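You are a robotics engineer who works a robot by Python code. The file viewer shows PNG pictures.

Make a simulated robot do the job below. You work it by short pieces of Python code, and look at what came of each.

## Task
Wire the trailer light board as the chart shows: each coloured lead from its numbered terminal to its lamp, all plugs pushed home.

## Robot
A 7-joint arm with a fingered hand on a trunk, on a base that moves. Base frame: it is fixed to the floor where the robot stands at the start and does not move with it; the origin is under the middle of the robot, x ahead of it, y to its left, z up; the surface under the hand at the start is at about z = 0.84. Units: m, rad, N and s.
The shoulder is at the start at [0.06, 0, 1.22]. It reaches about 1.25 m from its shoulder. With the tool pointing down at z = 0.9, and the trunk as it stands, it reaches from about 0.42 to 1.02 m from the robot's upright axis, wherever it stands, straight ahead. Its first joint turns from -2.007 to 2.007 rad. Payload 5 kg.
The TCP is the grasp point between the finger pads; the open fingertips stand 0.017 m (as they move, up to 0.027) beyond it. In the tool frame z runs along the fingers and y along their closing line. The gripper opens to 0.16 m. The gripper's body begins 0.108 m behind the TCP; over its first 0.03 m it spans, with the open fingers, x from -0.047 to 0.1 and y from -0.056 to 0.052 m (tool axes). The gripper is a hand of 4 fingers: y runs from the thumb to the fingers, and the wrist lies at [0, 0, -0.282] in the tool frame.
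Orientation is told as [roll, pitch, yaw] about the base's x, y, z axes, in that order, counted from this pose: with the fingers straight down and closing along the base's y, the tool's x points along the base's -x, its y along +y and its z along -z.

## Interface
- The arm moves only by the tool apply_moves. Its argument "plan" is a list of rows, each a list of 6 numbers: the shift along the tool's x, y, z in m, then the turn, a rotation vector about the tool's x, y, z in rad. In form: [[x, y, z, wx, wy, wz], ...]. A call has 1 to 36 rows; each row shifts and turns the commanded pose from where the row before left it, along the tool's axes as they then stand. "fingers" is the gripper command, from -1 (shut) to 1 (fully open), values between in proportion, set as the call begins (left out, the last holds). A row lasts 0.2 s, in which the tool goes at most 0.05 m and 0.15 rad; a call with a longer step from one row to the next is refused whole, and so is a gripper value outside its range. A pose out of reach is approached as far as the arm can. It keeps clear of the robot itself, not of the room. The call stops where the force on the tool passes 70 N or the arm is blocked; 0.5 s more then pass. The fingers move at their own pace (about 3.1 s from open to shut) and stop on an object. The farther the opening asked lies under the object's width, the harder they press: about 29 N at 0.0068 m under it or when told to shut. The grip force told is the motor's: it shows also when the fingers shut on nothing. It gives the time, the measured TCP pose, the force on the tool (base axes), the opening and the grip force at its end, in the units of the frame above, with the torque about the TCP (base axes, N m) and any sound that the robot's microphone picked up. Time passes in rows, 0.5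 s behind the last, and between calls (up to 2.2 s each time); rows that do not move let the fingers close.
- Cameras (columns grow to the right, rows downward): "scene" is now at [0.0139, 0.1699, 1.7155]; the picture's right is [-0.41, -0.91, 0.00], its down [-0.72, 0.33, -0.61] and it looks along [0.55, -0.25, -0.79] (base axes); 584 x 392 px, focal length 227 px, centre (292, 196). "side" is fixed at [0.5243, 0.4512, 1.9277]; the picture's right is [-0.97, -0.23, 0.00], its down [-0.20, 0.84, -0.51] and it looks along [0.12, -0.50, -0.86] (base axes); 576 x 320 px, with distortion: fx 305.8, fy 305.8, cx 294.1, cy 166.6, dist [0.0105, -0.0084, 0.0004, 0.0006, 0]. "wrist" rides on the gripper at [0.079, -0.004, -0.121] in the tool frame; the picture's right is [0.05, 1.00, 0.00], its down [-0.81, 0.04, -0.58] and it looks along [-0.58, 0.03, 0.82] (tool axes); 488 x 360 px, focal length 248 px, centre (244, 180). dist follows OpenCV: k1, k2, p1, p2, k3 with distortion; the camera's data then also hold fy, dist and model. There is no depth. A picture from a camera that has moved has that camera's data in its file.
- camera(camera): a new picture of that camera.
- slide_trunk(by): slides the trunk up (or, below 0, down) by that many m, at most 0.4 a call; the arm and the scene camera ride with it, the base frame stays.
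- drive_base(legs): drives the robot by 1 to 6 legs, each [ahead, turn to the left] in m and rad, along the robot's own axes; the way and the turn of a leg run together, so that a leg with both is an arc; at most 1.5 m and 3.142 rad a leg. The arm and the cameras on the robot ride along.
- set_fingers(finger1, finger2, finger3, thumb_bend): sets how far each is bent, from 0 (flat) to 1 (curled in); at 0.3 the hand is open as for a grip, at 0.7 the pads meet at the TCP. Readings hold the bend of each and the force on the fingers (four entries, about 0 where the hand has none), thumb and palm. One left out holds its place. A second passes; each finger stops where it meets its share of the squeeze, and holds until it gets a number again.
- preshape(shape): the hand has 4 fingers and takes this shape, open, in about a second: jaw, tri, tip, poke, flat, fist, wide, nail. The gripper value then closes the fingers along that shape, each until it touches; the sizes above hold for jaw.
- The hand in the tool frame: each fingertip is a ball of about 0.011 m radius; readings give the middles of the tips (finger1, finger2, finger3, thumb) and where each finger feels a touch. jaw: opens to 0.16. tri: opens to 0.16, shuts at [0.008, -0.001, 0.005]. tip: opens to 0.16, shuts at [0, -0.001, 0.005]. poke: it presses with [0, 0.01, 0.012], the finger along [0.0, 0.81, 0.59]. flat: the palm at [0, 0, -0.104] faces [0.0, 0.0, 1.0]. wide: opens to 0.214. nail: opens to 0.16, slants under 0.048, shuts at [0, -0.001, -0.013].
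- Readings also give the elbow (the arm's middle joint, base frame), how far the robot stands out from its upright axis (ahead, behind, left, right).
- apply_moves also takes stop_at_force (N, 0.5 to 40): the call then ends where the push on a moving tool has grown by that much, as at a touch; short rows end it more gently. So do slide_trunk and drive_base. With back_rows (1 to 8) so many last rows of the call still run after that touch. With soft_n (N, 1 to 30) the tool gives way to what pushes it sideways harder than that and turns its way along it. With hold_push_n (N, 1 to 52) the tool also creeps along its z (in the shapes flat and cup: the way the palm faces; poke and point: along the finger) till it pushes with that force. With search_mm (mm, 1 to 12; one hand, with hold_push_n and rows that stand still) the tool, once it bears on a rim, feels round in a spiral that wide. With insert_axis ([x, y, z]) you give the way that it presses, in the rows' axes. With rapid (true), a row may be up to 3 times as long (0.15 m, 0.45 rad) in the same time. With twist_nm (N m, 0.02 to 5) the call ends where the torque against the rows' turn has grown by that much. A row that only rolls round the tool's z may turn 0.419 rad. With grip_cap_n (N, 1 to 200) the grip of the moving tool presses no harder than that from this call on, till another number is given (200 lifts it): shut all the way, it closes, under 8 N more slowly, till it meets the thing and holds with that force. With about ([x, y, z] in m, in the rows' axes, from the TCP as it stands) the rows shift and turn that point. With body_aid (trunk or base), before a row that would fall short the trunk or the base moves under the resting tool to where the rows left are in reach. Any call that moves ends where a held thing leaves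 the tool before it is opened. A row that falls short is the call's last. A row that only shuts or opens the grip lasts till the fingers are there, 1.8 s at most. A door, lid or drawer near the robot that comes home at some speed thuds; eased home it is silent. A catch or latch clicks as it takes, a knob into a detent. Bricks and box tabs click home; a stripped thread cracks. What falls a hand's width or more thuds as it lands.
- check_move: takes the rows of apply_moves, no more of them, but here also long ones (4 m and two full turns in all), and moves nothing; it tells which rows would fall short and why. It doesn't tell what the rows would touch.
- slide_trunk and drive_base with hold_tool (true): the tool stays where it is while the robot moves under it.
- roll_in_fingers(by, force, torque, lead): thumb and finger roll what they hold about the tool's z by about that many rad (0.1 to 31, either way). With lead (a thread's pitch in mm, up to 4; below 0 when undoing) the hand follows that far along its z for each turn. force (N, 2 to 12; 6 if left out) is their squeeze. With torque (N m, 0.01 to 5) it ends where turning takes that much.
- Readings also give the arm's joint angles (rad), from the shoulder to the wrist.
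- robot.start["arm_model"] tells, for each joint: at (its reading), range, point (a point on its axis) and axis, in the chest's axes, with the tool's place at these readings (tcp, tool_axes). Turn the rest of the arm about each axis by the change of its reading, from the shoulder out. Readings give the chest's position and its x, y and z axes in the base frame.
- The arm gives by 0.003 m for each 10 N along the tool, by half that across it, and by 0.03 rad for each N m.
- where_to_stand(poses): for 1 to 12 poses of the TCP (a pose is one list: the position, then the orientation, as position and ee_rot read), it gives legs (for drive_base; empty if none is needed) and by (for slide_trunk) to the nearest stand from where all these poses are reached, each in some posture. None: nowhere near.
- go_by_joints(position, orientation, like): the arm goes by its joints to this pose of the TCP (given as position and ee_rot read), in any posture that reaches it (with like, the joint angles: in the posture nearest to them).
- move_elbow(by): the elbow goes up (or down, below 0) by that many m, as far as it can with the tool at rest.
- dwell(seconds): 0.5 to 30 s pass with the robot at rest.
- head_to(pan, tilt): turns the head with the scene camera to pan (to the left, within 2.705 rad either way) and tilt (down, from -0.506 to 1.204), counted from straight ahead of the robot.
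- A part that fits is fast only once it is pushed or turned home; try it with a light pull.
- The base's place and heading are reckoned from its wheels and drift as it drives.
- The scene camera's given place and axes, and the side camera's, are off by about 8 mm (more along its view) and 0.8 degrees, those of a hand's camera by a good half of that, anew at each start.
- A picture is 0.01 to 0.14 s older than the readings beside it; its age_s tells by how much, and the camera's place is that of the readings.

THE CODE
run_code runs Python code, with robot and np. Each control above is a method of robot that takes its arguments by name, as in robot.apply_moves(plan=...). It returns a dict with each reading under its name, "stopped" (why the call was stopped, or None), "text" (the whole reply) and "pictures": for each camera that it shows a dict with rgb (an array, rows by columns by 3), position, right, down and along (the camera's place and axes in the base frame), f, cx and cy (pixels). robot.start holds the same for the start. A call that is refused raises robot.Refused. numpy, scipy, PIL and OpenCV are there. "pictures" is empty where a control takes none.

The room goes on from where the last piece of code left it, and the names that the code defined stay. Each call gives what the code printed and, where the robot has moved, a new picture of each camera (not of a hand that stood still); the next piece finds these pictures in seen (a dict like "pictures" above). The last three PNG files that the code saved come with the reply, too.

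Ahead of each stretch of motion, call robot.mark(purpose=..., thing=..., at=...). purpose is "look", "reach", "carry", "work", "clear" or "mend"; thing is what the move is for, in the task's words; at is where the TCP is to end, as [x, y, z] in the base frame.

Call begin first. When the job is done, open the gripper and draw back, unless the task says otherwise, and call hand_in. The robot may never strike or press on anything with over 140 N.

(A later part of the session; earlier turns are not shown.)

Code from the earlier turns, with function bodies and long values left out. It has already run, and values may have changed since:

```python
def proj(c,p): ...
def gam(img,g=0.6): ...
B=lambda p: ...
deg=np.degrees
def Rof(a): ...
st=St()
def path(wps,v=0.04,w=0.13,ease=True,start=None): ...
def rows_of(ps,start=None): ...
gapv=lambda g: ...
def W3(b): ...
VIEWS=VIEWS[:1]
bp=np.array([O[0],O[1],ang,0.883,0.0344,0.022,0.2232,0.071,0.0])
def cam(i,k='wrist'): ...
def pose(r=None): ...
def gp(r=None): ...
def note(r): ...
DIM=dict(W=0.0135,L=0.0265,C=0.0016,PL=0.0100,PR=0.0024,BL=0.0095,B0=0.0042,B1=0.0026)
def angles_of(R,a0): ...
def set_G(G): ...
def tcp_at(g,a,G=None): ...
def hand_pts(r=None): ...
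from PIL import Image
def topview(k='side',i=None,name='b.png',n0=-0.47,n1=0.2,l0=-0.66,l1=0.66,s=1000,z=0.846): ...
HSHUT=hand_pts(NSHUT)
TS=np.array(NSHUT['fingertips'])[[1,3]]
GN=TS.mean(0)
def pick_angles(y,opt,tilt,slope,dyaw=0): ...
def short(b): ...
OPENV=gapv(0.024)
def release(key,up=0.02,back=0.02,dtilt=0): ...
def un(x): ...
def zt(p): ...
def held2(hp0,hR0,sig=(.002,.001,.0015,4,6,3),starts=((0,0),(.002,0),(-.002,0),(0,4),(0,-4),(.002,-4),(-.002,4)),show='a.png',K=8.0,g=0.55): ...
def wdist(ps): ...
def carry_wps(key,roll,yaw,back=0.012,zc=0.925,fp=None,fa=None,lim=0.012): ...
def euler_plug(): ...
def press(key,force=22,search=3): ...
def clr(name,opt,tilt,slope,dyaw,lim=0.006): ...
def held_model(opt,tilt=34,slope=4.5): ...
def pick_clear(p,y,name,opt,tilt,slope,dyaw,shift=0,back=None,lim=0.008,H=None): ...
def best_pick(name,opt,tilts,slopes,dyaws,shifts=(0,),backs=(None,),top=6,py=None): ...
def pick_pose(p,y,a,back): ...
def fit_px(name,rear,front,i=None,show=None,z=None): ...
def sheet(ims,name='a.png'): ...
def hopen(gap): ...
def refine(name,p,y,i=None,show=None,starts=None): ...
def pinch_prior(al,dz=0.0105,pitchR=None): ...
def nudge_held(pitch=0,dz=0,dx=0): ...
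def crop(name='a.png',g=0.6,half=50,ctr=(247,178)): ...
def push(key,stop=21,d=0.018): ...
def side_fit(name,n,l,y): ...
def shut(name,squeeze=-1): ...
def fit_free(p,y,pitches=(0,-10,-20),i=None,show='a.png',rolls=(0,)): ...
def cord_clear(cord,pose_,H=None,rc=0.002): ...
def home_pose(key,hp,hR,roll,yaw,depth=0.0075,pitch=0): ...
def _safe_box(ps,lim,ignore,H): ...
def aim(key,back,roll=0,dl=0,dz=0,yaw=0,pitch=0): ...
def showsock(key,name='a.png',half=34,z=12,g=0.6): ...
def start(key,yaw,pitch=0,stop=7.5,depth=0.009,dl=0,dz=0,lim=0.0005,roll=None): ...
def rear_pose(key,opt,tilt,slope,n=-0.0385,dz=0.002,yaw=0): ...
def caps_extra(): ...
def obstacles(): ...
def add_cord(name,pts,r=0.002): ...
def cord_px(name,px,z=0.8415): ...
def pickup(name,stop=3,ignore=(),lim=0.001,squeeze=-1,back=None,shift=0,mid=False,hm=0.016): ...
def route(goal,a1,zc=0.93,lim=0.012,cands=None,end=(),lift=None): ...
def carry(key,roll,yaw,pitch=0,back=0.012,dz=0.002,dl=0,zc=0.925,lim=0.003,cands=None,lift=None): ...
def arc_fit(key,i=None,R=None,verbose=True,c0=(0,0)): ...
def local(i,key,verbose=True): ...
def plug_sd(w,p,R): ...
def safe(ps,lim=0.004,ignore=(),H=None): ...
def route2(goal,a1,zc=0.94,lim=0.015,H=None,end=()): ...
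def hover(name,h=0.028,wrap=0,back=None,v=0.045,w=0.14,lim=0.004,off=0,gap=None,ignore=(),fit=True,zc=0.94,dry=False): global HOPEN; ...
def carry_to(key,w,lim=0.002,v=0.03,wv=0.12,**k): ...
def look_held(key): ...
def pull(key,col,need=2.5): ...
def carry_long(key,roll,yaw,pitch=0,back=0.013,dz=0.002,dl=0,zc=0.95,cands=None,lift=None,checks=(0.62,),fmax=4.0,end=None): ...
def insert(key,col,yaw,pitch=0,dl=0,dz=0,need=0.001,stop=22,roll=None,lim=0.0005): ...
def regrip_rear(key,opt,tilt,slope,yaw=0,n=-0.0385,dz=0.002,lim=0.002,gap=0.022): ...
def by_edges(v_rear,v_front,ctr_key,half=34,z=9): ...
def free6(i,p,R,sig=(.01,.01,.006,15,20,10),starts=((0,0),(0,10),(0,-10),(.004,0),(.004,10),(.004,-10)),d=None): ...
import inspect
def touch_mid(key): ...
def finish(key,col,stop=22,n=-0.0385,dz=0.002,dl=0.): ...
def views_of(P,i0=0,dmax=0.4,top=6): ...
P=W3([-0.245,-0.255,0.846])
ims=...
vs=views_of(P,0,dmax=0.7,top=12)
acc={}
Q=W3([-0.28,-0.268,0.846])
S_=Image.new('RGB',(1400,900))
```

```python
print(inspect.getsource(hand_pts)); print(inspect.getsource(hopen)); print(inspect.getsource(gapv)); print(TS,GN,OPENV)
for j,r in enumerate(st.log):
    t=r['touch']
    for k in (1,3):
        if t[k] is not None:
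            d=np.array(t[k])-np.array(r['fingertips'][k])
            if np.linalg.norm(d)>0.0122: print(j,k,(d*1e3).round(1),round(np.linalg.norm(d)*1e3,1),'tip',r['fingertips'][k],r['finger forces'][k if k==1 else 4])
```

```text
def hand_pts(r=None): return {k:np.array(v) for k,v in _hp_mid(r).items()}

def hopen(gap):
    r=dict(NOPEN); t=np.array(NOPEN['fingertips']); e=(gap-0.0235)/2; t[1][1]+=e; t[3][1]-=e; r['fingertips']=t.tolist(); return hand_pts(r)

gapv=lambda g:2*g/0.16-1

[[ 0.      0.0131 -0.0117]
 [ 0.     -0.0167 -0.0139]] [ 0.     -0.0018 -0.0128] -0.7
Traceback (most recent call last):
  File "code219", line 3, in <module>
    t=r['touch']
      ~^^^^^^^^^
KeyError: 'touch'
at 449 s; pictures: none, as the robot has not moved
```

```python
for j,r in enumerate(st.log):
    t=r.get('touch')
    if not t: continue
    for k in (1,3):
        if t[k] is not None:
            d=np.array(t[k])-np.array(r['fingertips'][k])
            if np.linalg.norm(d)>0.0125: print(j,k,(d*1e3).round(1),round(np.linalg.norm(d)*1e3,1),'tip',r['fingertips'][k],r['finger forces'][k if k==1 else 4])
```

```text
3 3 [-8.2 -3.1 14.7] 17.1 tip [0.0004, -0.0264, 0.0038] 0.5
18 3 [-7.8  2.7 14.9] 17.0 tip [0.0005, 0.008, -0.0067] 7.8
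19 3 [-6.5  1.9 14.5] 16.0 tip [0.0, 0.0054, -0.0058] 7.6
20 3 [-2.9  8.4 12.8] 15.6 tip [0.0002, 0.0164, -0.0166] 4.6
22 3 [-7.3  2.5 14.9] 16.8 tip [0.0001, 0.0061, -0.0055] 5.8
35 3 [3.9 9.1 7.9] 12.7 tip [-0.0002, -0.0057, -0.0015] 0.4
56 3 [-6.7  2.6 13.7] 15.5 tip [0.0003, 0.0083, -0.0053] 8.2
58 1 [-6.2 -1.  14.6] 15.9 tip [0.0, 0.0465, 0.0042] 4.3
63 3 [-7.7 -1.9 10.7] 13.3 tip [0.0, -0.0238, -0.014] 1.7
68 3 [ 1.5 10.9  6.1] 12.6 tip [-0.0004, -0.0186, -0.0142] 9.5
70 1 [ 4.7 -6.9  9.6] 12.7 tip [0.0005, 0.0116, -0.0107] 22.8
70 3 [ 6.5  8.1 12.8] 16.5 tip [-0.0004, -0.0162, -0.0131] 23.0
71 3 [4.  9.6 9.7] 14.2 tip [-0.0003, -0.0164, -0.0135] 29.9
72 3 [ 4.2  7.9 11. ] 14.2 tip [-0.0003, -0.0164, -0.0135] 23.1
75 3 [ 7.6 -2.3 12. ] 14.4 tip [0.0003, -0.0236, -0.0144] 1.4
79 3 [-0.1  8.5 10.1] 13.2 tip [-0.0003, -0.0167, -0.0137] 24.8
80 3 [ 0.7  7.7 11.2] 13.6 tip [-0.0001, -0.0169, -0.0133] 22.8
84 3 [-7.6 -1.8 11.9] 14.2 tip [0.0, -0.0244, -0.0141] 0.8
87 3 [ 0.  10.2 10. ] 14.3 tip [-0.0009, -0.0171, -0.0132] 22.2
88 3 [ 1.2  8.8 10.3] 13.6 tip [-0.0009, -0.0171, -0.0132] 23.5
89 3 [ 1.7  8.3 11. ] 13.9 tip [-0.0009, -0.0171, -0.0132] 22.4
92 3 [-8.1 -1.6 10.9] 13.7 tip [-0.0005, -0.0238, -0.014] 1.3
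94 3 [-0.3  9.   8.9] 12.7 tip [-0.0001, -0.0177, -0.0142] 21.9
95 3 [-1.5  9.4  9.2] 13.2 tip [-0.0001, -0.0177, -0.0142] 22.1
96 3 [-2.3  8.9  9.3] 13.1 tip [-0.0001, -0.0177, -0.0142] 22.7
98 3 [ 7.7 -0.7 12.1] 14.4 tip [0.0001, -0.0251, -0.0136] 1.8
103 1 [-5.8 -7.7  9.8] 13.7 tip [0.0001, 0.0096, -0.0129] 11.3
103 3 [ 0.3  8.1 10.1] 13.0 tip [0.0001, -0.0192, -0.014] 11.0
104 3 [-2.1  9.   8.6] 12.6 tip [-0.0004, -0.018, -0.0146] 12.4
105 3 [-3.1  8.1  9.2] 12.6 tip [0.0, -0.0176, -0.0142] 8.5
110 3 [ 6.8 -1.3 10.9] 12.9 tip [0.0006, -0.0227, -0.0133] 0.4
111 3 [2.4 8.8 8.9] 12.7 tip [-0.0001, -0.0169, -0.0129] 25.0
112 3 [1.  8.5 9.7] 12.9 tip [-0.0001, -0.0169, -0.0129] 23.8
113 3 [ 0.2  8.2 11.5] 14.1 tip [-0.0001, -0.0169, -0.0129] 24.3
114 1 [ 2.2 -7.6  9.9] 12.7 tip [-0.0001, 0.0122, -0.0115] 26.4
114 3 [-0.8  8.8 12.2] 15.1 tip [-0.0001, -0.0169, -0.0129] 30.9
115 1 [ 3.4 -7.1 10. ] 12.7 tip [-0.0002, 0.0128, -0.0109] 27.6
115 3 [ 1.1 10.5 11.7] 15.8 tip [-0.0001, -0.0169, -0.0129] 27.0
116 3 [ 1.2 10.  12. ] 15.7 tip [-0.0001, -0.0169, -0.0129] 24.4
119 3 [ 8.7 -0.9 11.5] 14.4 tip [-0.0003, -0.0223, -0.0136] 0.8
120 3 [ 2.3  9.7 11.7] 15.4 tip [0.0, -0.0176, -0.0141] 22.5
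121 3 [ 1.6  7.2 11.8] 13.9 tip [0.0001, -0.0153, -0.014] 20.7
122 3 [-0.4  7.6 11.3] 13.6 tip [0.0001, -0.0153, -0.014] 21.3
123 3 [-0.4  7.8 11.9] 14.2 tip [0.0001, -0.0153, -0.014] 21.9
125 1 [-5.8 -7.2  8.7] 12.7 tip [-0.0003, 0.0124, -0.0124] 12.1
127 3 [-0.6  9.2  9.1] 13.0 tip [-0.0003, -0.0168, -0.0141] 9.6
130 3 [ 8.4 -1.7 11.8] 14.6 tip [0.0, -0.0248, -0.0138] 0.7
132 3 [1.2 8.1 9.9] 12.8 tip [0.0, -0.0173, -0.0139] 21.7
133 3 [ 1.2  9.1 11.2] 14.5 tip [0.0, -0.0173, -0.0139] 21.4
134 3 [ 2.4  9.1 12. ] 15.3 tip [0.0, -0.0173, -0.0139] 27.9
135 3 [ 2.   8.5 12.3] 15.1 tip [0.0001, -0.0164, -0.0138] 22.0
137 3 [-1.1  8.9  9.8] 13.3 tip [0.0001, -0.0179, -0.0138] 2.3
138 3 [-3.3  9.6  9.7] 14.0 tip [0.0005, -0.0173, -0.0144] 11.6
139 3 [-3.9  9.9  9.8] 14.5 tip [0.0003, -0.0177, -0.0154] 13.4
140 3 [-6.   9.7  9.2] 14.7 tip [0.0001, -0.0169, -0.0137] 9.8
143 3 [ 8.3 -1.1 11. ] 13.8 tip [-0.0004, -0.0231, -0.0139] 1.7
145 3 [4.  7.7 9.7] 13.0 tip [0.0001, -0.0156, -0.0138] 21.4
146 3 [-1.1  7.2 11.1] 13.3 tip [0.0001, -0.0156, -0.0138] 21.2
153 3 [-7.1 -1.4 10.8] 13.0 tip [-0.0002, -0.0233, -0.0138] 1.9
164 3 [-7.5 -0.8 11.7] 13.9 tip [0.0001, -0.0233, -0.0145] 0.9
165 3 [-2.9  9.   9.2] 13.2 tip [-0.0004, -0.0171, -0.0146] 23.9
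166 3 [-1.3  9.6 10. ] 13.9 tip [-0.0004, -0.0171, -0.0146] 22.3
167 3 [ 1.1  8.9 10.4] 13.7 tip [-0.0004, -0.0171, -0.0146] 22.9
169 3 [1.5 8.7 9.2] 12.8 tip [0.0, -0.0176, -0.0132] 16.7
170 3 [4.2 9.2 8.7] 13.3 tip [-0.0005, -0.017, -0.0137] 20.1
at 449 s; pictures: none, as the robot has not moved
```

```python
seps=[(round((r['fingertips'][1][1]-r['fingertips'][3][1])*1e3,1),j,r['fingertips'][1],r['fingertips'][3],r['grasp_force'],r['finger_gap'],r['shape']) for j,r in enumerate(st.log)]
for s in sorted(seps)[:10]: print(s)
print(DIM)
Image.fromarray(gam(cam(st.i)['rgb'],0.7)).resize((1464,1080),Image.BICUBIC).save('a.png')
Image.fromarray(gam(cam(163)['rgb'],0.7)).resize((1464,1080),Image.BICUBIC).save('b.png')
```

```text
(17.3, 44, [0.0001, 0.0137, 0.001], [0.0005, -0.0036, 0.0027], 1.3, 0.1203, 'fingers')
(18.7, 42, [-0.0003, 0.0189, 0.0018], [-0.0002, 0.0002, 0.0002], 10.0, 0.1162, 'fingers')
(18.9, 51, [0.0, 0.0233, 0.0032], [0.0004, 0.0044, -0.0057], 0.1, 0.1111, 'fingers')
(19.5, 7, [0.0008, 0.0073, 0.0031], [-0.0004, -0.0122, 0.0016], 0.0, 0.1284, 'fingers')
(20.6, 43, [-0.0008, 0.0157, -0.0001], [-0.0001, -0.0049, -0.0018], 12.7, 0.1204, 'fingers')
(20.9, 41, [-0.0002, 0.015, 0.0021], [0.0002, -0.0059, 0.0004], 0.1, 0.122, 'fingers')
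(22.3, 37, [0.0002, 0.0163, 0.0013], [0.0, -0.006, 0.0023], 13.9, 0.1224, 'fingers')
(22.7, 36, [-0.0001, 0.0111, 0.0011], [-0.0002, -0.0116, 0.0018], 7.5, 0.1269, 'fingers')
(23.5, 38, [0.0006, 0.0133, 0.0001], [0.0001, -0.0102, 0.0006], 13.7, 0.1257, 'fingers')
(24.0, 39, [0.0009, 0.0149, 0.0002], [-0.0008, -0.0091, 0.0007], 16.9, 0.1248, 'fingers')
{'W': 0.013, 'L': 0.0275, 'C': 0.002, 'PL': 0.0095, 'PR': 0.0023, 'BL': 0.009, 'B0': 0.004, 'B1': 0.0027}
at 449 s; pictures: a.png, b.png
```

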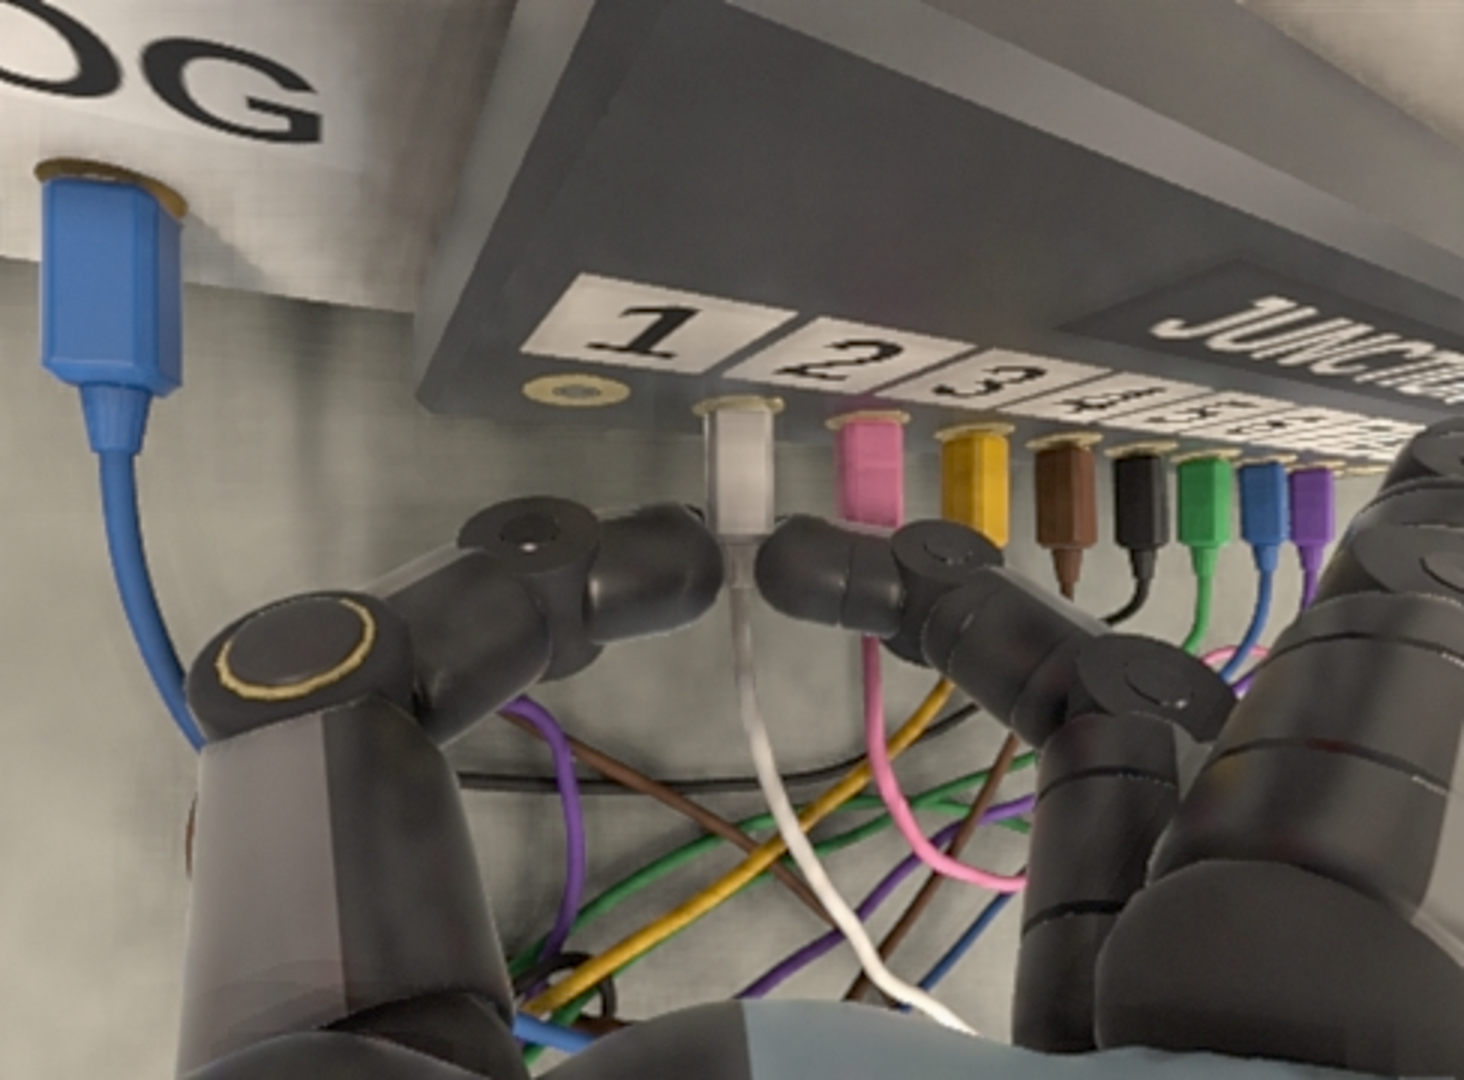

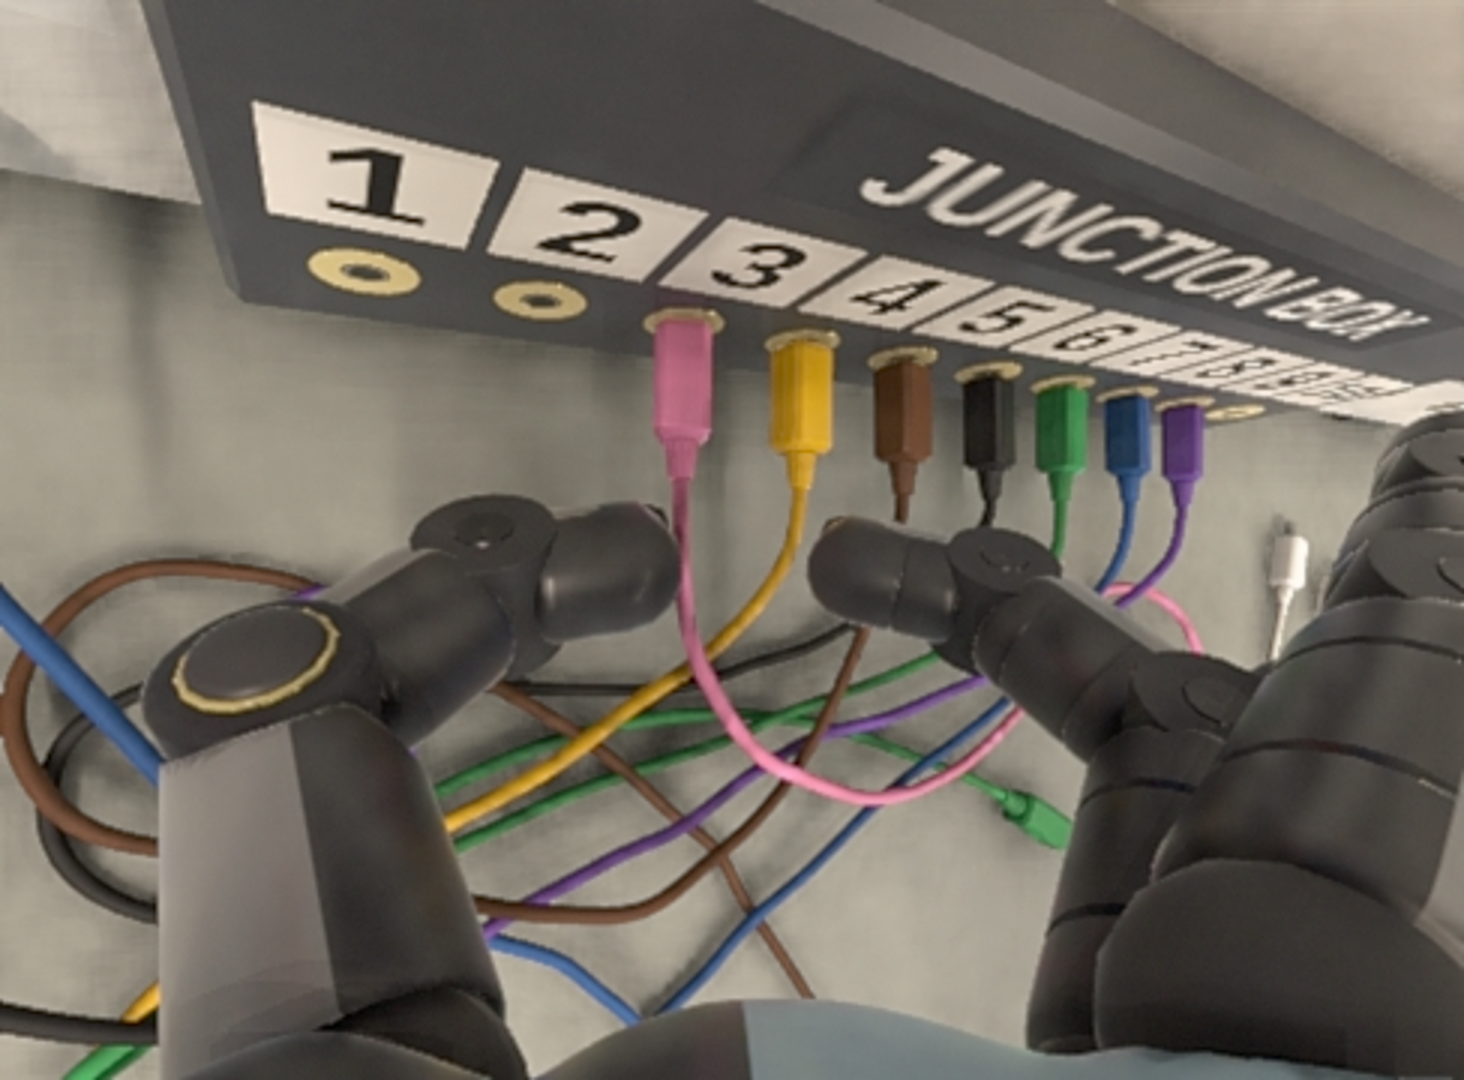

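```python
c=cam(st.i); C0=np.array(c['position'])
def ray(c,u,v): 
    d=np.array(c['along'])+np.array(c['right'])*(u-c['cx'])/c['f']+np.array(c['down'])*(v-c['cy'])/c['f']; return d/np.linalg.norm(d)
def onz(c,u,v,z): d=ray(c,u,v); P=np.array(c['position']); return P+d*(z-P[2])/d[2]
for nm,pts in (('white',[(738,588),(740,650),(748,710),(765,770),(795,840),(835,905),(880,975)]),('pink',[(870,640),(872,700),(878,770),(905,835),(950,875),(1010,887)]),('yellow',[(945,685),(900,740),(800,825),(700,905)])):
    for u,v in pts: print(nm,(u,v),[ (B(onz(c,u/3,v/3,z))[:2]*1e3).round().tolist() for z in (0.894,0.88,0.866,0.85)])
print(st.a, B(gp()), st.G)
set_G(GN); print(B(gp()))
for slope in (16,20,24):
  for tilt in (30,40):
    a=pick_angles(deg(bp[2])+3,'B',tilt,slope); g=W3([-0.088,0.111,0.868])
    print(slope,tilt,a.round(1),short(safe([(g-Rof(a)@GN,Rof(a))],0.02,(),hopen(0.012))))
```

```text
white (738, 588) [[-60.0, 120.0], [-60.0, 112.0], [-60.0, 105.0], [-60.0, 95.0]]
white (740, 650) [[-72.0, 120.0], [-74.0, 112.0], [-75.0, 105.0], [-76.0, 95.0]]
white (748, 710) [[-84.0, 119.0], [-87.0, 111.0], [-90.0, 103.0], [-93.0, 94.0]]
white (765, 770) [[-97.0, 115.0], [-101.0, 107.0], [-105.0, 99.0], [-109.0, 89.0]]
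white (795, 840) [[-112.0, 109.0], [-117.0, 100.0], [-123.0, 91.0], [-129.0, 80.0]]
white (835, 905) [[-127.0, 99.0], [-134.0, 89.0], [-141.0, 79.0], [-149.0, 68.0]]
white (880, 975) [[-144.0, 88.0], [-153.0, 77.0], [-162.0, 66.0], [-173.0, 53.0]]
pink (870, 640) [[-72.0, 87.0], [-74.0, 75.0], [-75.0, 64.0], [-76.0, 51.0]]
pink (872, 700) [[-86.0, 87.0], [-88.0, 76.0], [-91.0, 64.0], [-94.0, 51.0]]
pink (878, 770) [[-101.0, 86.0], [-105.0, 75.0], [-110.0, 63.0], [-115.0, 50.0]]
pink (905, 835) [[-116.0, 79.0], [-122.0, 67.0], [-128.0, 55.0], [-135.0, 41.0]]
pink (950, 875) [[-128.0, 66.0], [-135.0, 53.0], [-142.0, 39.0], [-151.0, 23.0]]
pink (1010, 887) [[-135.0, 47.0], [-143.0, 31.0], [-151.0, 15.0], [-160.0, -3.0]]
yellow (945, 685) [[-84.0, 65.0], [-87.0, 51.0], [-89.0, 37.0], [-92.0, 21.0]]
yellow (900, 740) [[-95.0, 79.0], [-99.0, 67.0], [-103.0, 55.0], [-107.0, 41.0]]
yellow (800, 825) [[-109.0, 107.0], [-114.0, 98.0], [-120.0, 89.0], [-126.0, 78.0]]
yellow (700, 905) [[-120.0, 131.0], [-126.0, 124.0], [-133.0, 117.0], [-140.0, 110.0]]
[-192.1909  -40.       24.9387    3.    ] [-0.056   0.1215  0.897 ] [ 0.     -0.0018 -0.0128]
[-0.056   0.1215  0.897 ]
16 30 [-187.5  -30.    17.1    3. ] {'th-table': 7.7, 'th2-table': 6.2, 'f1-plug5': 19.5, 'f1-plug6': 17.0, 'f2-plug3': 17.5}
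16 40 [-187.6  -40.    16.9    3. ] {'th-table': 7.3, 'th2-table': 5.8, 'f2-plug3': 18.4}
20 30 [-187.5  -30.    21.1    3. ] {'th-table': 4.7, 'th2-table': 3.2, 'f2-plug3': 16.8}
20 40 [-187.7  -40.    20.9    3. ] {'th-table': 4.4, 'th2-table': 2.9, 'f2-plug3': 17.8}
24 30 [-187.5  -30.    25.1    3. ] {'th-table': 1.8, 'th2-table': 0.3, 'f2-plug3': 16.3}
24 40 [-187.7  -40.    24.9    3. ] {'th-table': 1.5, 'th2-table': -0.0, 'f2-plug3': 17.3}
at 449 s; pictures: none, as the robot has not moved
```

```python
st.thing="white lead's cord, to draw it out from under the pink lead"
a=st.a.copy(); g1=W3([-0.080,0.1195,0.8945]); g2=W3([-0.087,0.1105,0.879])
ps=path([(g1,a),(g2,a)],0.008,0.09); print(short(safe(ps[1:],0.015,('plug2',),hopen(0.014))))
robot.mark(purpose='reach',thing=st.thing,at=tcp_at(g2,a))
r=robot.apply_moves(plan=[[0.]*6]*2+rows_of(ps)+[[0.]*6],fingers=gapv(0.014)); note(r); crop(half=70,ctr=(250,195))
```

```text
{'th-table': 12.0, 'th2-table': 10.5, 'f2-plug3': 5.2}
[173] t 452.5 stop None | G [ 0.6884 -0.0741  0.8789] B [-0.0882  0.109   0.8789] angerr [ 0.21 -0.03 -0.24] read-cam [ 0.1  1.5 -1. ] F [-0.2, -0.1, 1.3] M [-0.03, 0.01, -0.06] gap 0.0136 gf 0.1 ff [0.1, 0.1, 0.1, 0.1, 0.1, 0.0]
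    q [-0.661, 0.977, -0.602, 2.213, 0.623, -0.429, 1.417] elb [0.4181, 0.2468, 1.4676]
at 454 s; pictures: scene, wrist, side, a.png
```

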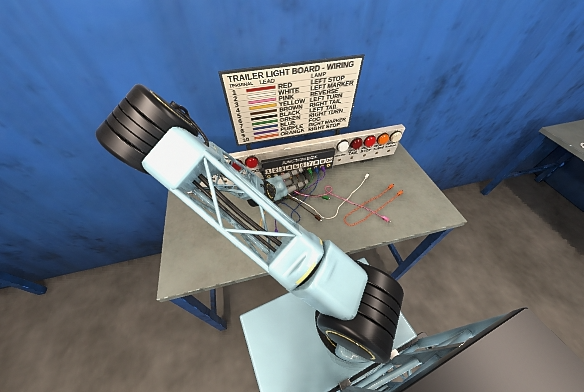

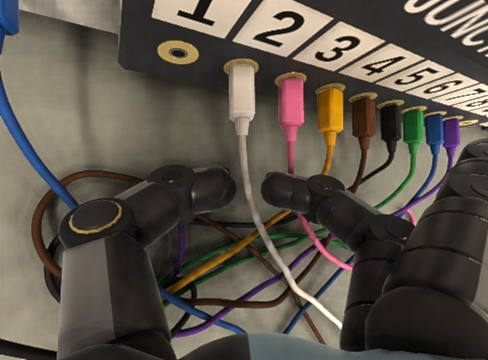

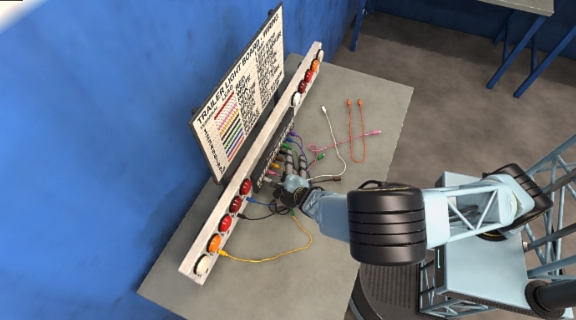

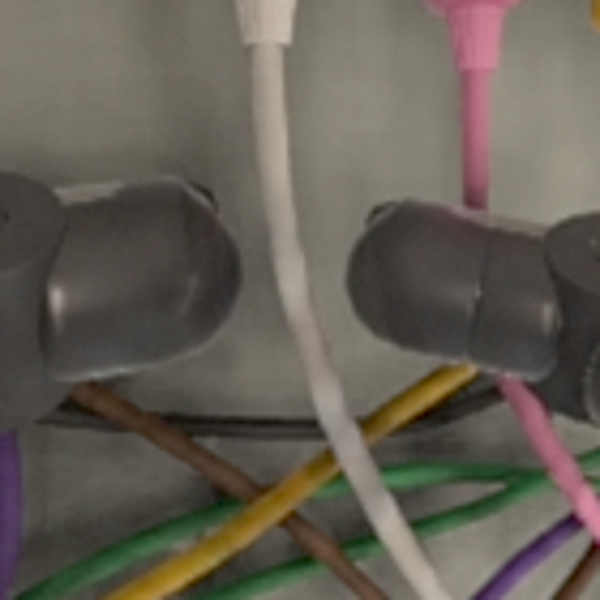

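```python
robot.mark(purpose='carry',thing=st.thing,at=[float(x) for x in W3([-0.11,0.10,0.905])])
a=pick_angles(deg(bp[2])+15,'B',34,12); g=W3([-0.108,0.10,0.905])
ps=path([(g,a)],0.012,0.09); print(short(safe(ps,0.01,(),HSHUT)))
r=robot.apply_moves(plan=[[0.]*6]*3+rows_of(ps)+[[0.]*6],fingers=-1); st.a=a; note(r); crop(half=70,ctr=(250,195)); topview()
```

```text
{}
[174] t 456.7 stop None | G [ 0.6667 -0.0783  0.9066] B [-0.1088  0.1012  0.9066] angerr [0.16 0.19 0.03] read-cam [-1.4  0.5 -0.4] F [0.0, 0.2, -0.1] M [0.01, 0.0, 0.02] gap 0.0002 gf 29.3 ff [0.0, 0.0, 0.0, 0.0, 0.1, 0.0]
    q [-0.232, 0.726, -0.325, 2.323, 0.021, -0.492, 1.47] elb [0.4168, 0.0694, 1.5633]
at 457 s; pictures: scene, wrist, side, a.png, b.png
```

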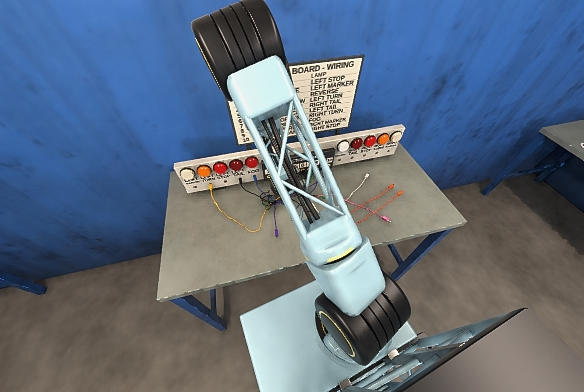

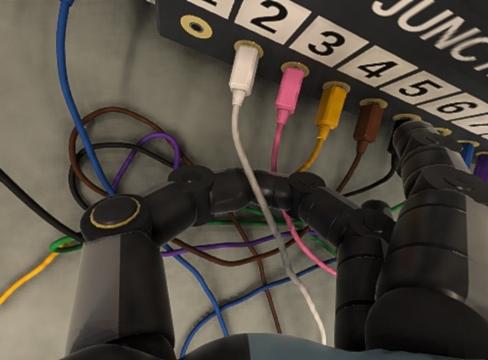

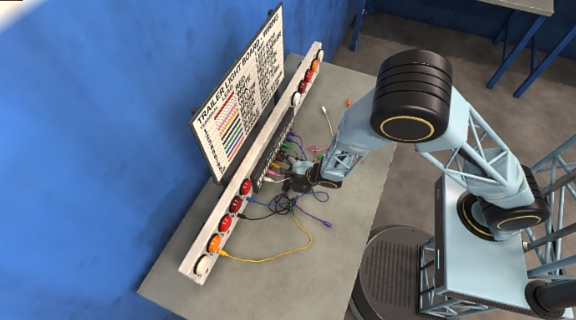

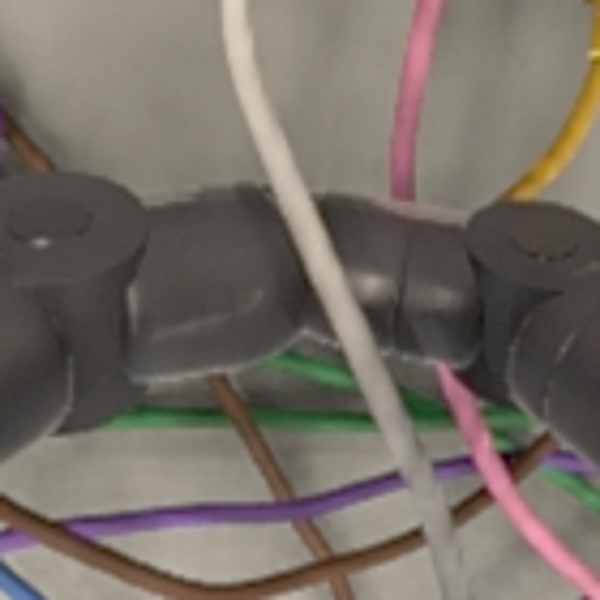

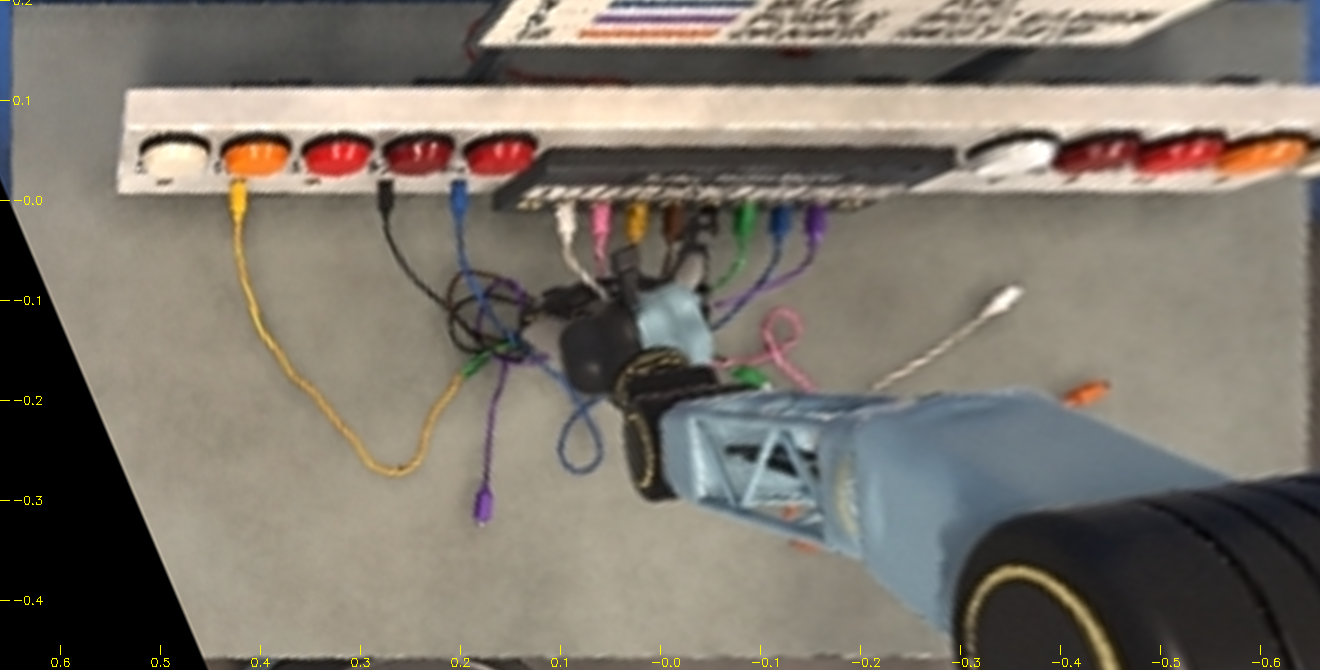

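```python
print(st.r['fingertips'],st.r['bend'])
Y0=deg(bp[2]); AB=lambda h,t,s=0: pick_angles(Y0+h,'B',t,s)
wps=[(W3([-0.165,0.045,0.922]),AB(42,30,5)),(W3([-0.22,-0.055,0.925]),AB(60,25,0)),(W3([-0.228,-0.175,0.935]),AB(75,20,0))]
ps=path(wps,0.025,0.1); rows=rows_of(ps); print(len(rows),short(safe(ps,0.015)),wdist(ps),robot.check_move(plan=rows)['text'][:200])
robot.mark(purpose='carry',thing=st.thing,at=[float(x) for x in ps[-1][0]])
r=robot.apply_moves(plan=rows[:3],stop_at_force=3); print(r['stopped'],r['force'])
if r['stopped']: note(r); raise SystemExit
for a0,a1 in ((3,8),(8,len(rows))):
    r=robot.apply_moves(plan=rows[a0:a1]); print(r['stopped'],r['force'])
    if r['stopped'] or np.linalg.norm(r['force'])>3: break
note(r); st.a=angles_of(pose()[1],wps[-1][1]); print(st.a); topview()
```

```text
[[0.0296, 0.0962, 0.0041], [-0.0004, 0.0075, -0.0108], [-0.03, 0.0947, 0.0042], [0.0004, -0.0093, -0.0134]] [0.25, 0.75, 0.27, 0.83]
17 {} 0.442248173338098 every row is in reach
fingertips at the last pose, as now bent (base frame): [[0.605, -0.343, 0.935], [0.51, -0.333, 0.933], [0.579, -0.393, 0.913], [0.495, -0.327, 0.933]]
None [0.2, 0.1, 0.3]
None [0.4, 0.2, -0.2]
None [0.9, 0.7, -0.9]
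[175] t 462.1 stop None | G [ 0.501  -0.3309  0.9331] B [-0.229  -0.176   0.9331] angerr [ 1.88 19.03 57.82] read-cam [ 1.3 -0.2 -0.4] F [0.9, 0.7, -0.9] M [-0.05, 0.03, 0.02] gap 0.0002 gf 28.8 ff [0.0, 0.0, 0.0, 0.0, 0.0, 0.0]
    q [0.593, 0.66, -0.26, 2.08, -2.262, -0.682, 2.016] elb [0.3325, -0.2028, 1.5851]
[-115.4378  -19.9221    1.1487    3.    ]
at 464 s; pictures: scene, wrist, side, b.png
```

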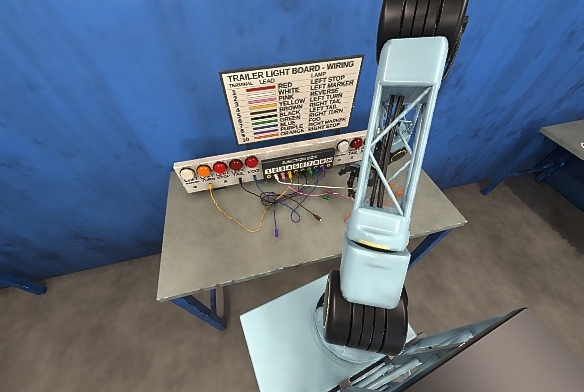

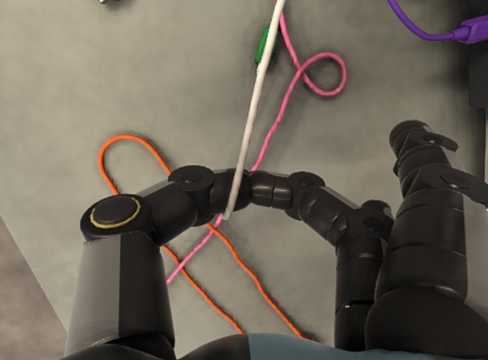

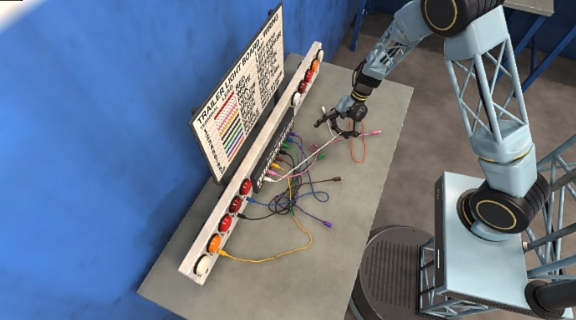

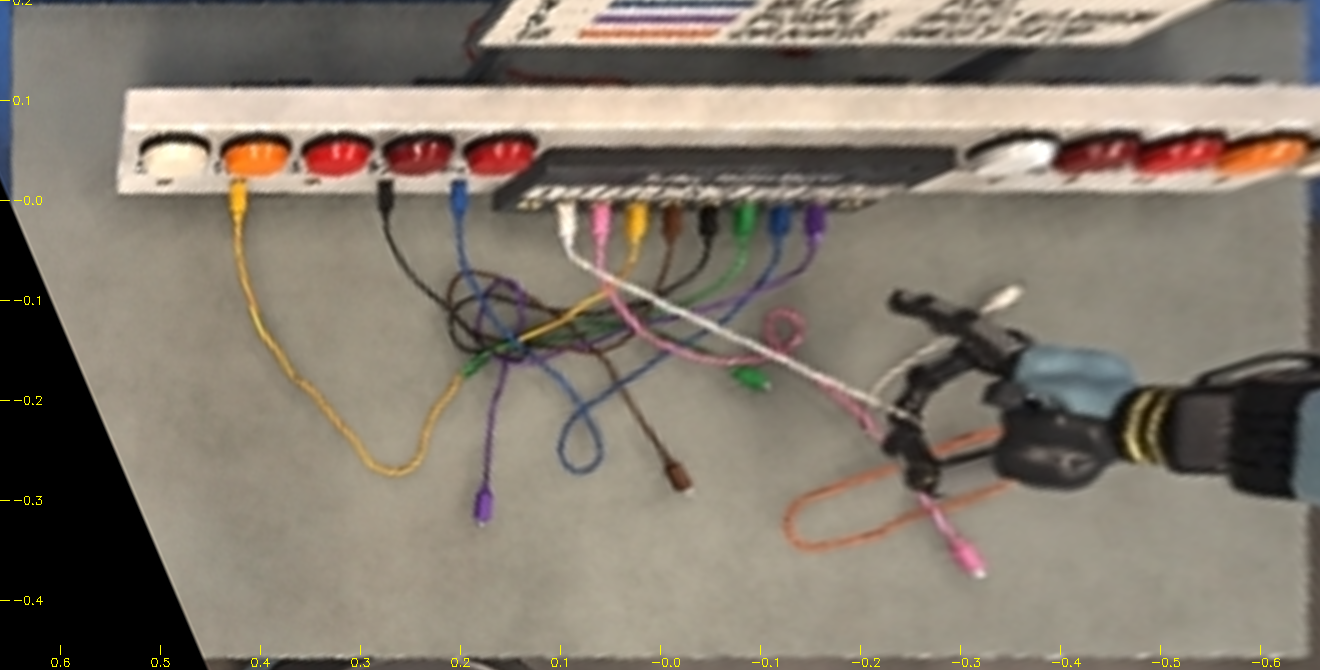

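```python
A2=np.array([-0.075,0.115,0.894])
P=[(-0.212,-0.150,1.03),(-0.188,-0.095,1.12),(-0.17,-0.005,1.185)]; print([round(np.linalg.norm(np.array(p)-A2),3) for p in P],round(np.linalg.norm(B(gp())-A2),3))
wps=[(W3(P[0]),AB(68,15)),(W3(P[1]),AB(55,12)),(W3(P[2]),AB(35,10))]
ps=path(wps,0.025,0.1); rows=rows_of(ps); t=robot.check_move(plan=rows)['text']; print(len(rows),short(safe(ps,0.03)),wdist(ps),t[:300])
if not t.startswith('every'): raise SystemExit
robot.mark(purpose='carry',thing=st.thing,at=[float(x) for x in ps[-1][0]])
h=len(rows)//2
for a0,a1 in ((0,h),(h,len(rows))):
    r=robot.apply_moves(plan=rows[a0:a1]); print(r['stopped'],r['force'])
    if r['stopped'] or np.linalg.norm(r['force'])>3: break
note(r); st.a=angles_of(pose()[1],wps[-1][1]); print(st.a); topview()
Image.fromarray(cam(st.i,'scene')['rgb']).crop((220,80,440,260)).resize((1100,900),Image.BICUBIC).save('c.png')
```

```text
[np.float64(0.328), np.float64(0.329), np.float64(0.329)] 0.332
15 {} 0.5483841469651953 every row is in reach
fingertips at the last pose, as now bent (base frame): [[0.659, -0.246, 1.18], [0.593, -0.179, 1.184], [0.605, -0.271, 1.171], [0.585, -0.165, 1.186]]
None [1.1, 1.4, -0.8]
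None [0.5, 0.5, -1.9]
[176] t 471.8 stop None | G [ 0.5902 -0.1729  1.1846] B [-0.1681 -0.0051  1.1846] angerr [ -7.2    7.31 -39.32] read-cam [-0.6  1.4  2.1] F [0.5, 0.5, -1.9] M [0.04, -0.03, 0.0] gap 0.0002 gf 28.7 ff [0.0, 0.1, 0.1, 0.0, 0.1, 0.1]
    q [-0.796, 0.834, -1.642, 2.075, -2.077, -1.236, 3.011] elb [0.348, 0.2362, 1.5536]
[-154.6684   -9.8585    1.0772    3.    ]
at 474 s; pictures: scene, wrist, side, b.png, c.png
```

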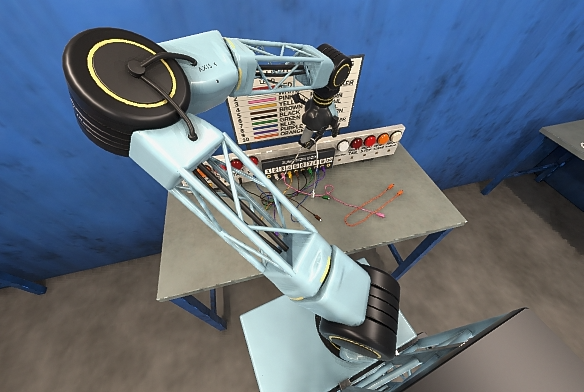

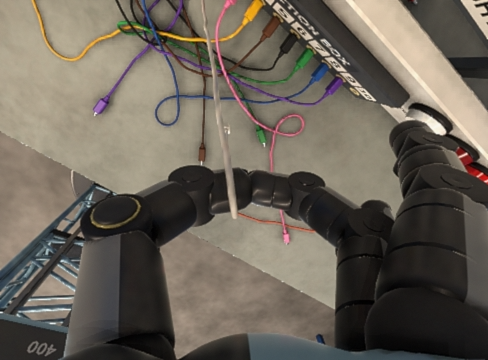

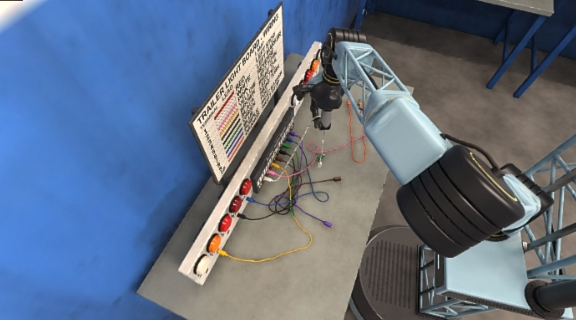

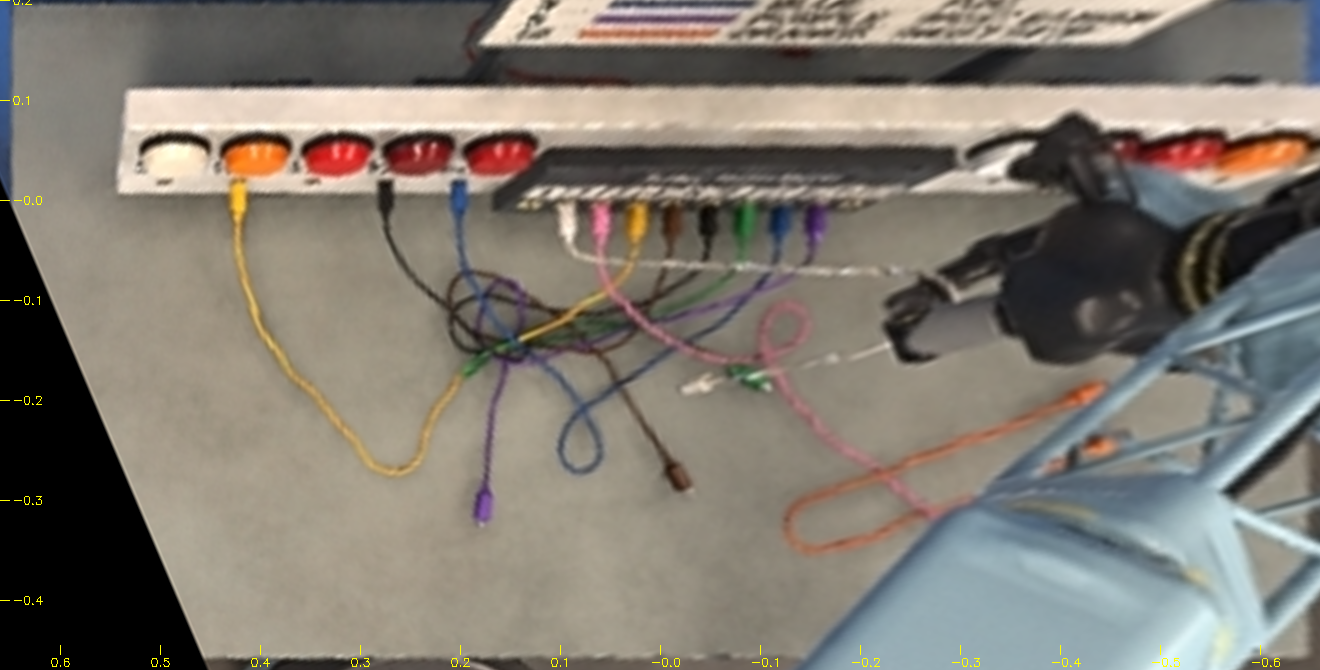

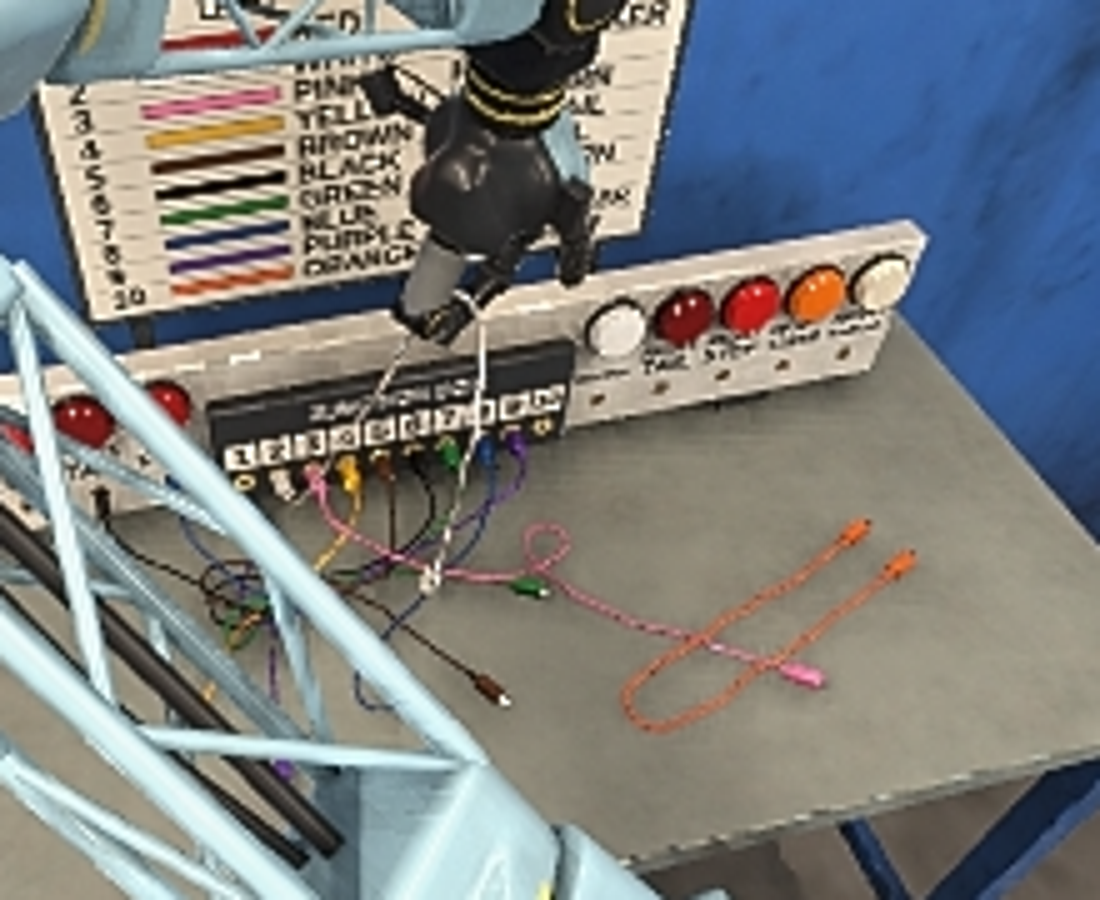

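```python
print([ (j['range']) for j in robot.start['arm_model']['joints']] if 'joints' in robot.start['arm_model'] else robot.start['arm_model'])
def tri(obs):
    A=np.zeros((3,3)); b=np.zeros(3)
    for k,u,v in obs:
        c=cam(st.i,k); d=ray(c,u,v); M=np.eye(3)-np.outer(d,d); A+=M; b+=M@np.array(c['position'])
    return np.linalg.solve(A,b)
print('plug',B(tri([('scene',306,196),('wrist',227,130)])),B(tri([('side',321,163),('wrist',227,130)])),B(tri([('side',321,163),('scene',306,196)])))
for h1,h2 in ((0,-20),(-20,-45),(20,10),(35,35)):
    wps=[(W3((-0.17,0.15,1.20)),AB((35+h1)/2,10)),(W3((-0.125,0.30,1.165)),AB(h1,10)),(W3((-0.2,0.29,1.06)),AB((h1+h2)/2,12)),(W3((-0.34,0.25,0.90)),AB(h2,15))]
    ps=path(wps,0.035,0.13); rows=rows_of(ps); t=robot.check_move(plan=rows)['text']; print(h1,h2,len(rows),short(safe(ps,0.03)),round(wdist(ps),3),t[:330])
```

```text
{'at': [0.59516, 0.27157, 0.25953, 1.88234, -0.08063, 0.99746, -1.87187], 'range': [[-1.95477, 1.95477], [-0.31416, 2.70526], [-2.56563, 2.56563], [0.03491, 2.56563], [-2.86234, 2.86234], [-2.00713, 2.00713], [-3.00197, 3.00197]], 'point': [[0.06, 0.0, -0.1], [0.06, 0.0, 0.0], [0.0932, -0.0225, 0.1443], [0.2104, -0.0884, 0.4697], [0.35, -0.1354, 0.426], [0.6015, -0.2133, 0.2561], [0.6016, -0.2132, 0.1861]], 'axis': [[0.0, 0.0, -1.0], [0.5607, 0.828, 0.0], [0.2221, -0.1504, 0.9633], [0.3372, 0.9389, 0.0688], [0.8027, -0.2486, -0.542], [0.2965, 0.955, 0.0012], [0.0007, 0.0011, -1.0]], 'slides': [False, False, False, False, False, False, False], 'tcp': [0.6017, -0.213, -0.0256], 'tool_axes': [[-1.0, 0.0, -0.0007], [0.0, 1.0, 0.0011], [0.0007, 0.0011, -1.0]]}
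plug [-0.1958  0.0008  0.912 ] [-0.1997 -0.0171  0.9159] [-0.2129  0.016   0.9495]
0 -20 21 {} 0.391 would fall short: row 3, 4, 5, 6, 7, 8, 9, 10, 11 (row 3: joint 6, 7 at its end (1 is at the shoulder); short by 0.011 m and 0.035 rad; another posture of the arm reaches the last pose; with body_aid the robot looks for a place from which the rows are in reach)
fingertips at the last pose, as now bent (base frame): [[0.442, 0.00
-20 -45 21 {} 0.422 would fall short: row 3, 4, 5, 6, 7, 8, 9, 10, 11 (row 3: joint 6, 7 at its end (1 is at the shoulder); short by 0.028 m and 0.087 rad; another posture of the arm reaches the last pose; with body_aid the robot looks for a place from which the rows are in reach)
fingertips at the last pose, as now bent (base frame): [[0.401, 0.02
20 10 21 {} 0.363 would fall short: row 4, 5, 6, 7, 8, 9, 10, 17, 18, 19, 20, 21 (row 4: joint 6, 7 at its end (1 is at the shoulder); short by 0.023 m and 0.017 rad; another posture of the arm reaches the last pose; with body_aid the robot looks for a place from which the rows are in reach)
fingertips at the last pose, as now bent (base frame): 
35 35 21 {'f3-purple1': 25.8} 0.352 would fall short: row 5, 6, 7, 8, 9, 10, 17, 18, 19, 20, 21 (row 5: joint 6, 7 at its end (1 is at the shoulder); short by 0.011 m and 0.017 rad; the last pose is in reach with the trunk moved by 0.05 m; with body_aid the robot looks for a place from which the rows are in reach)
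fingertips at the last pose, as now bent (base fra
at 478 s; pictures: scene, wrist, side
```

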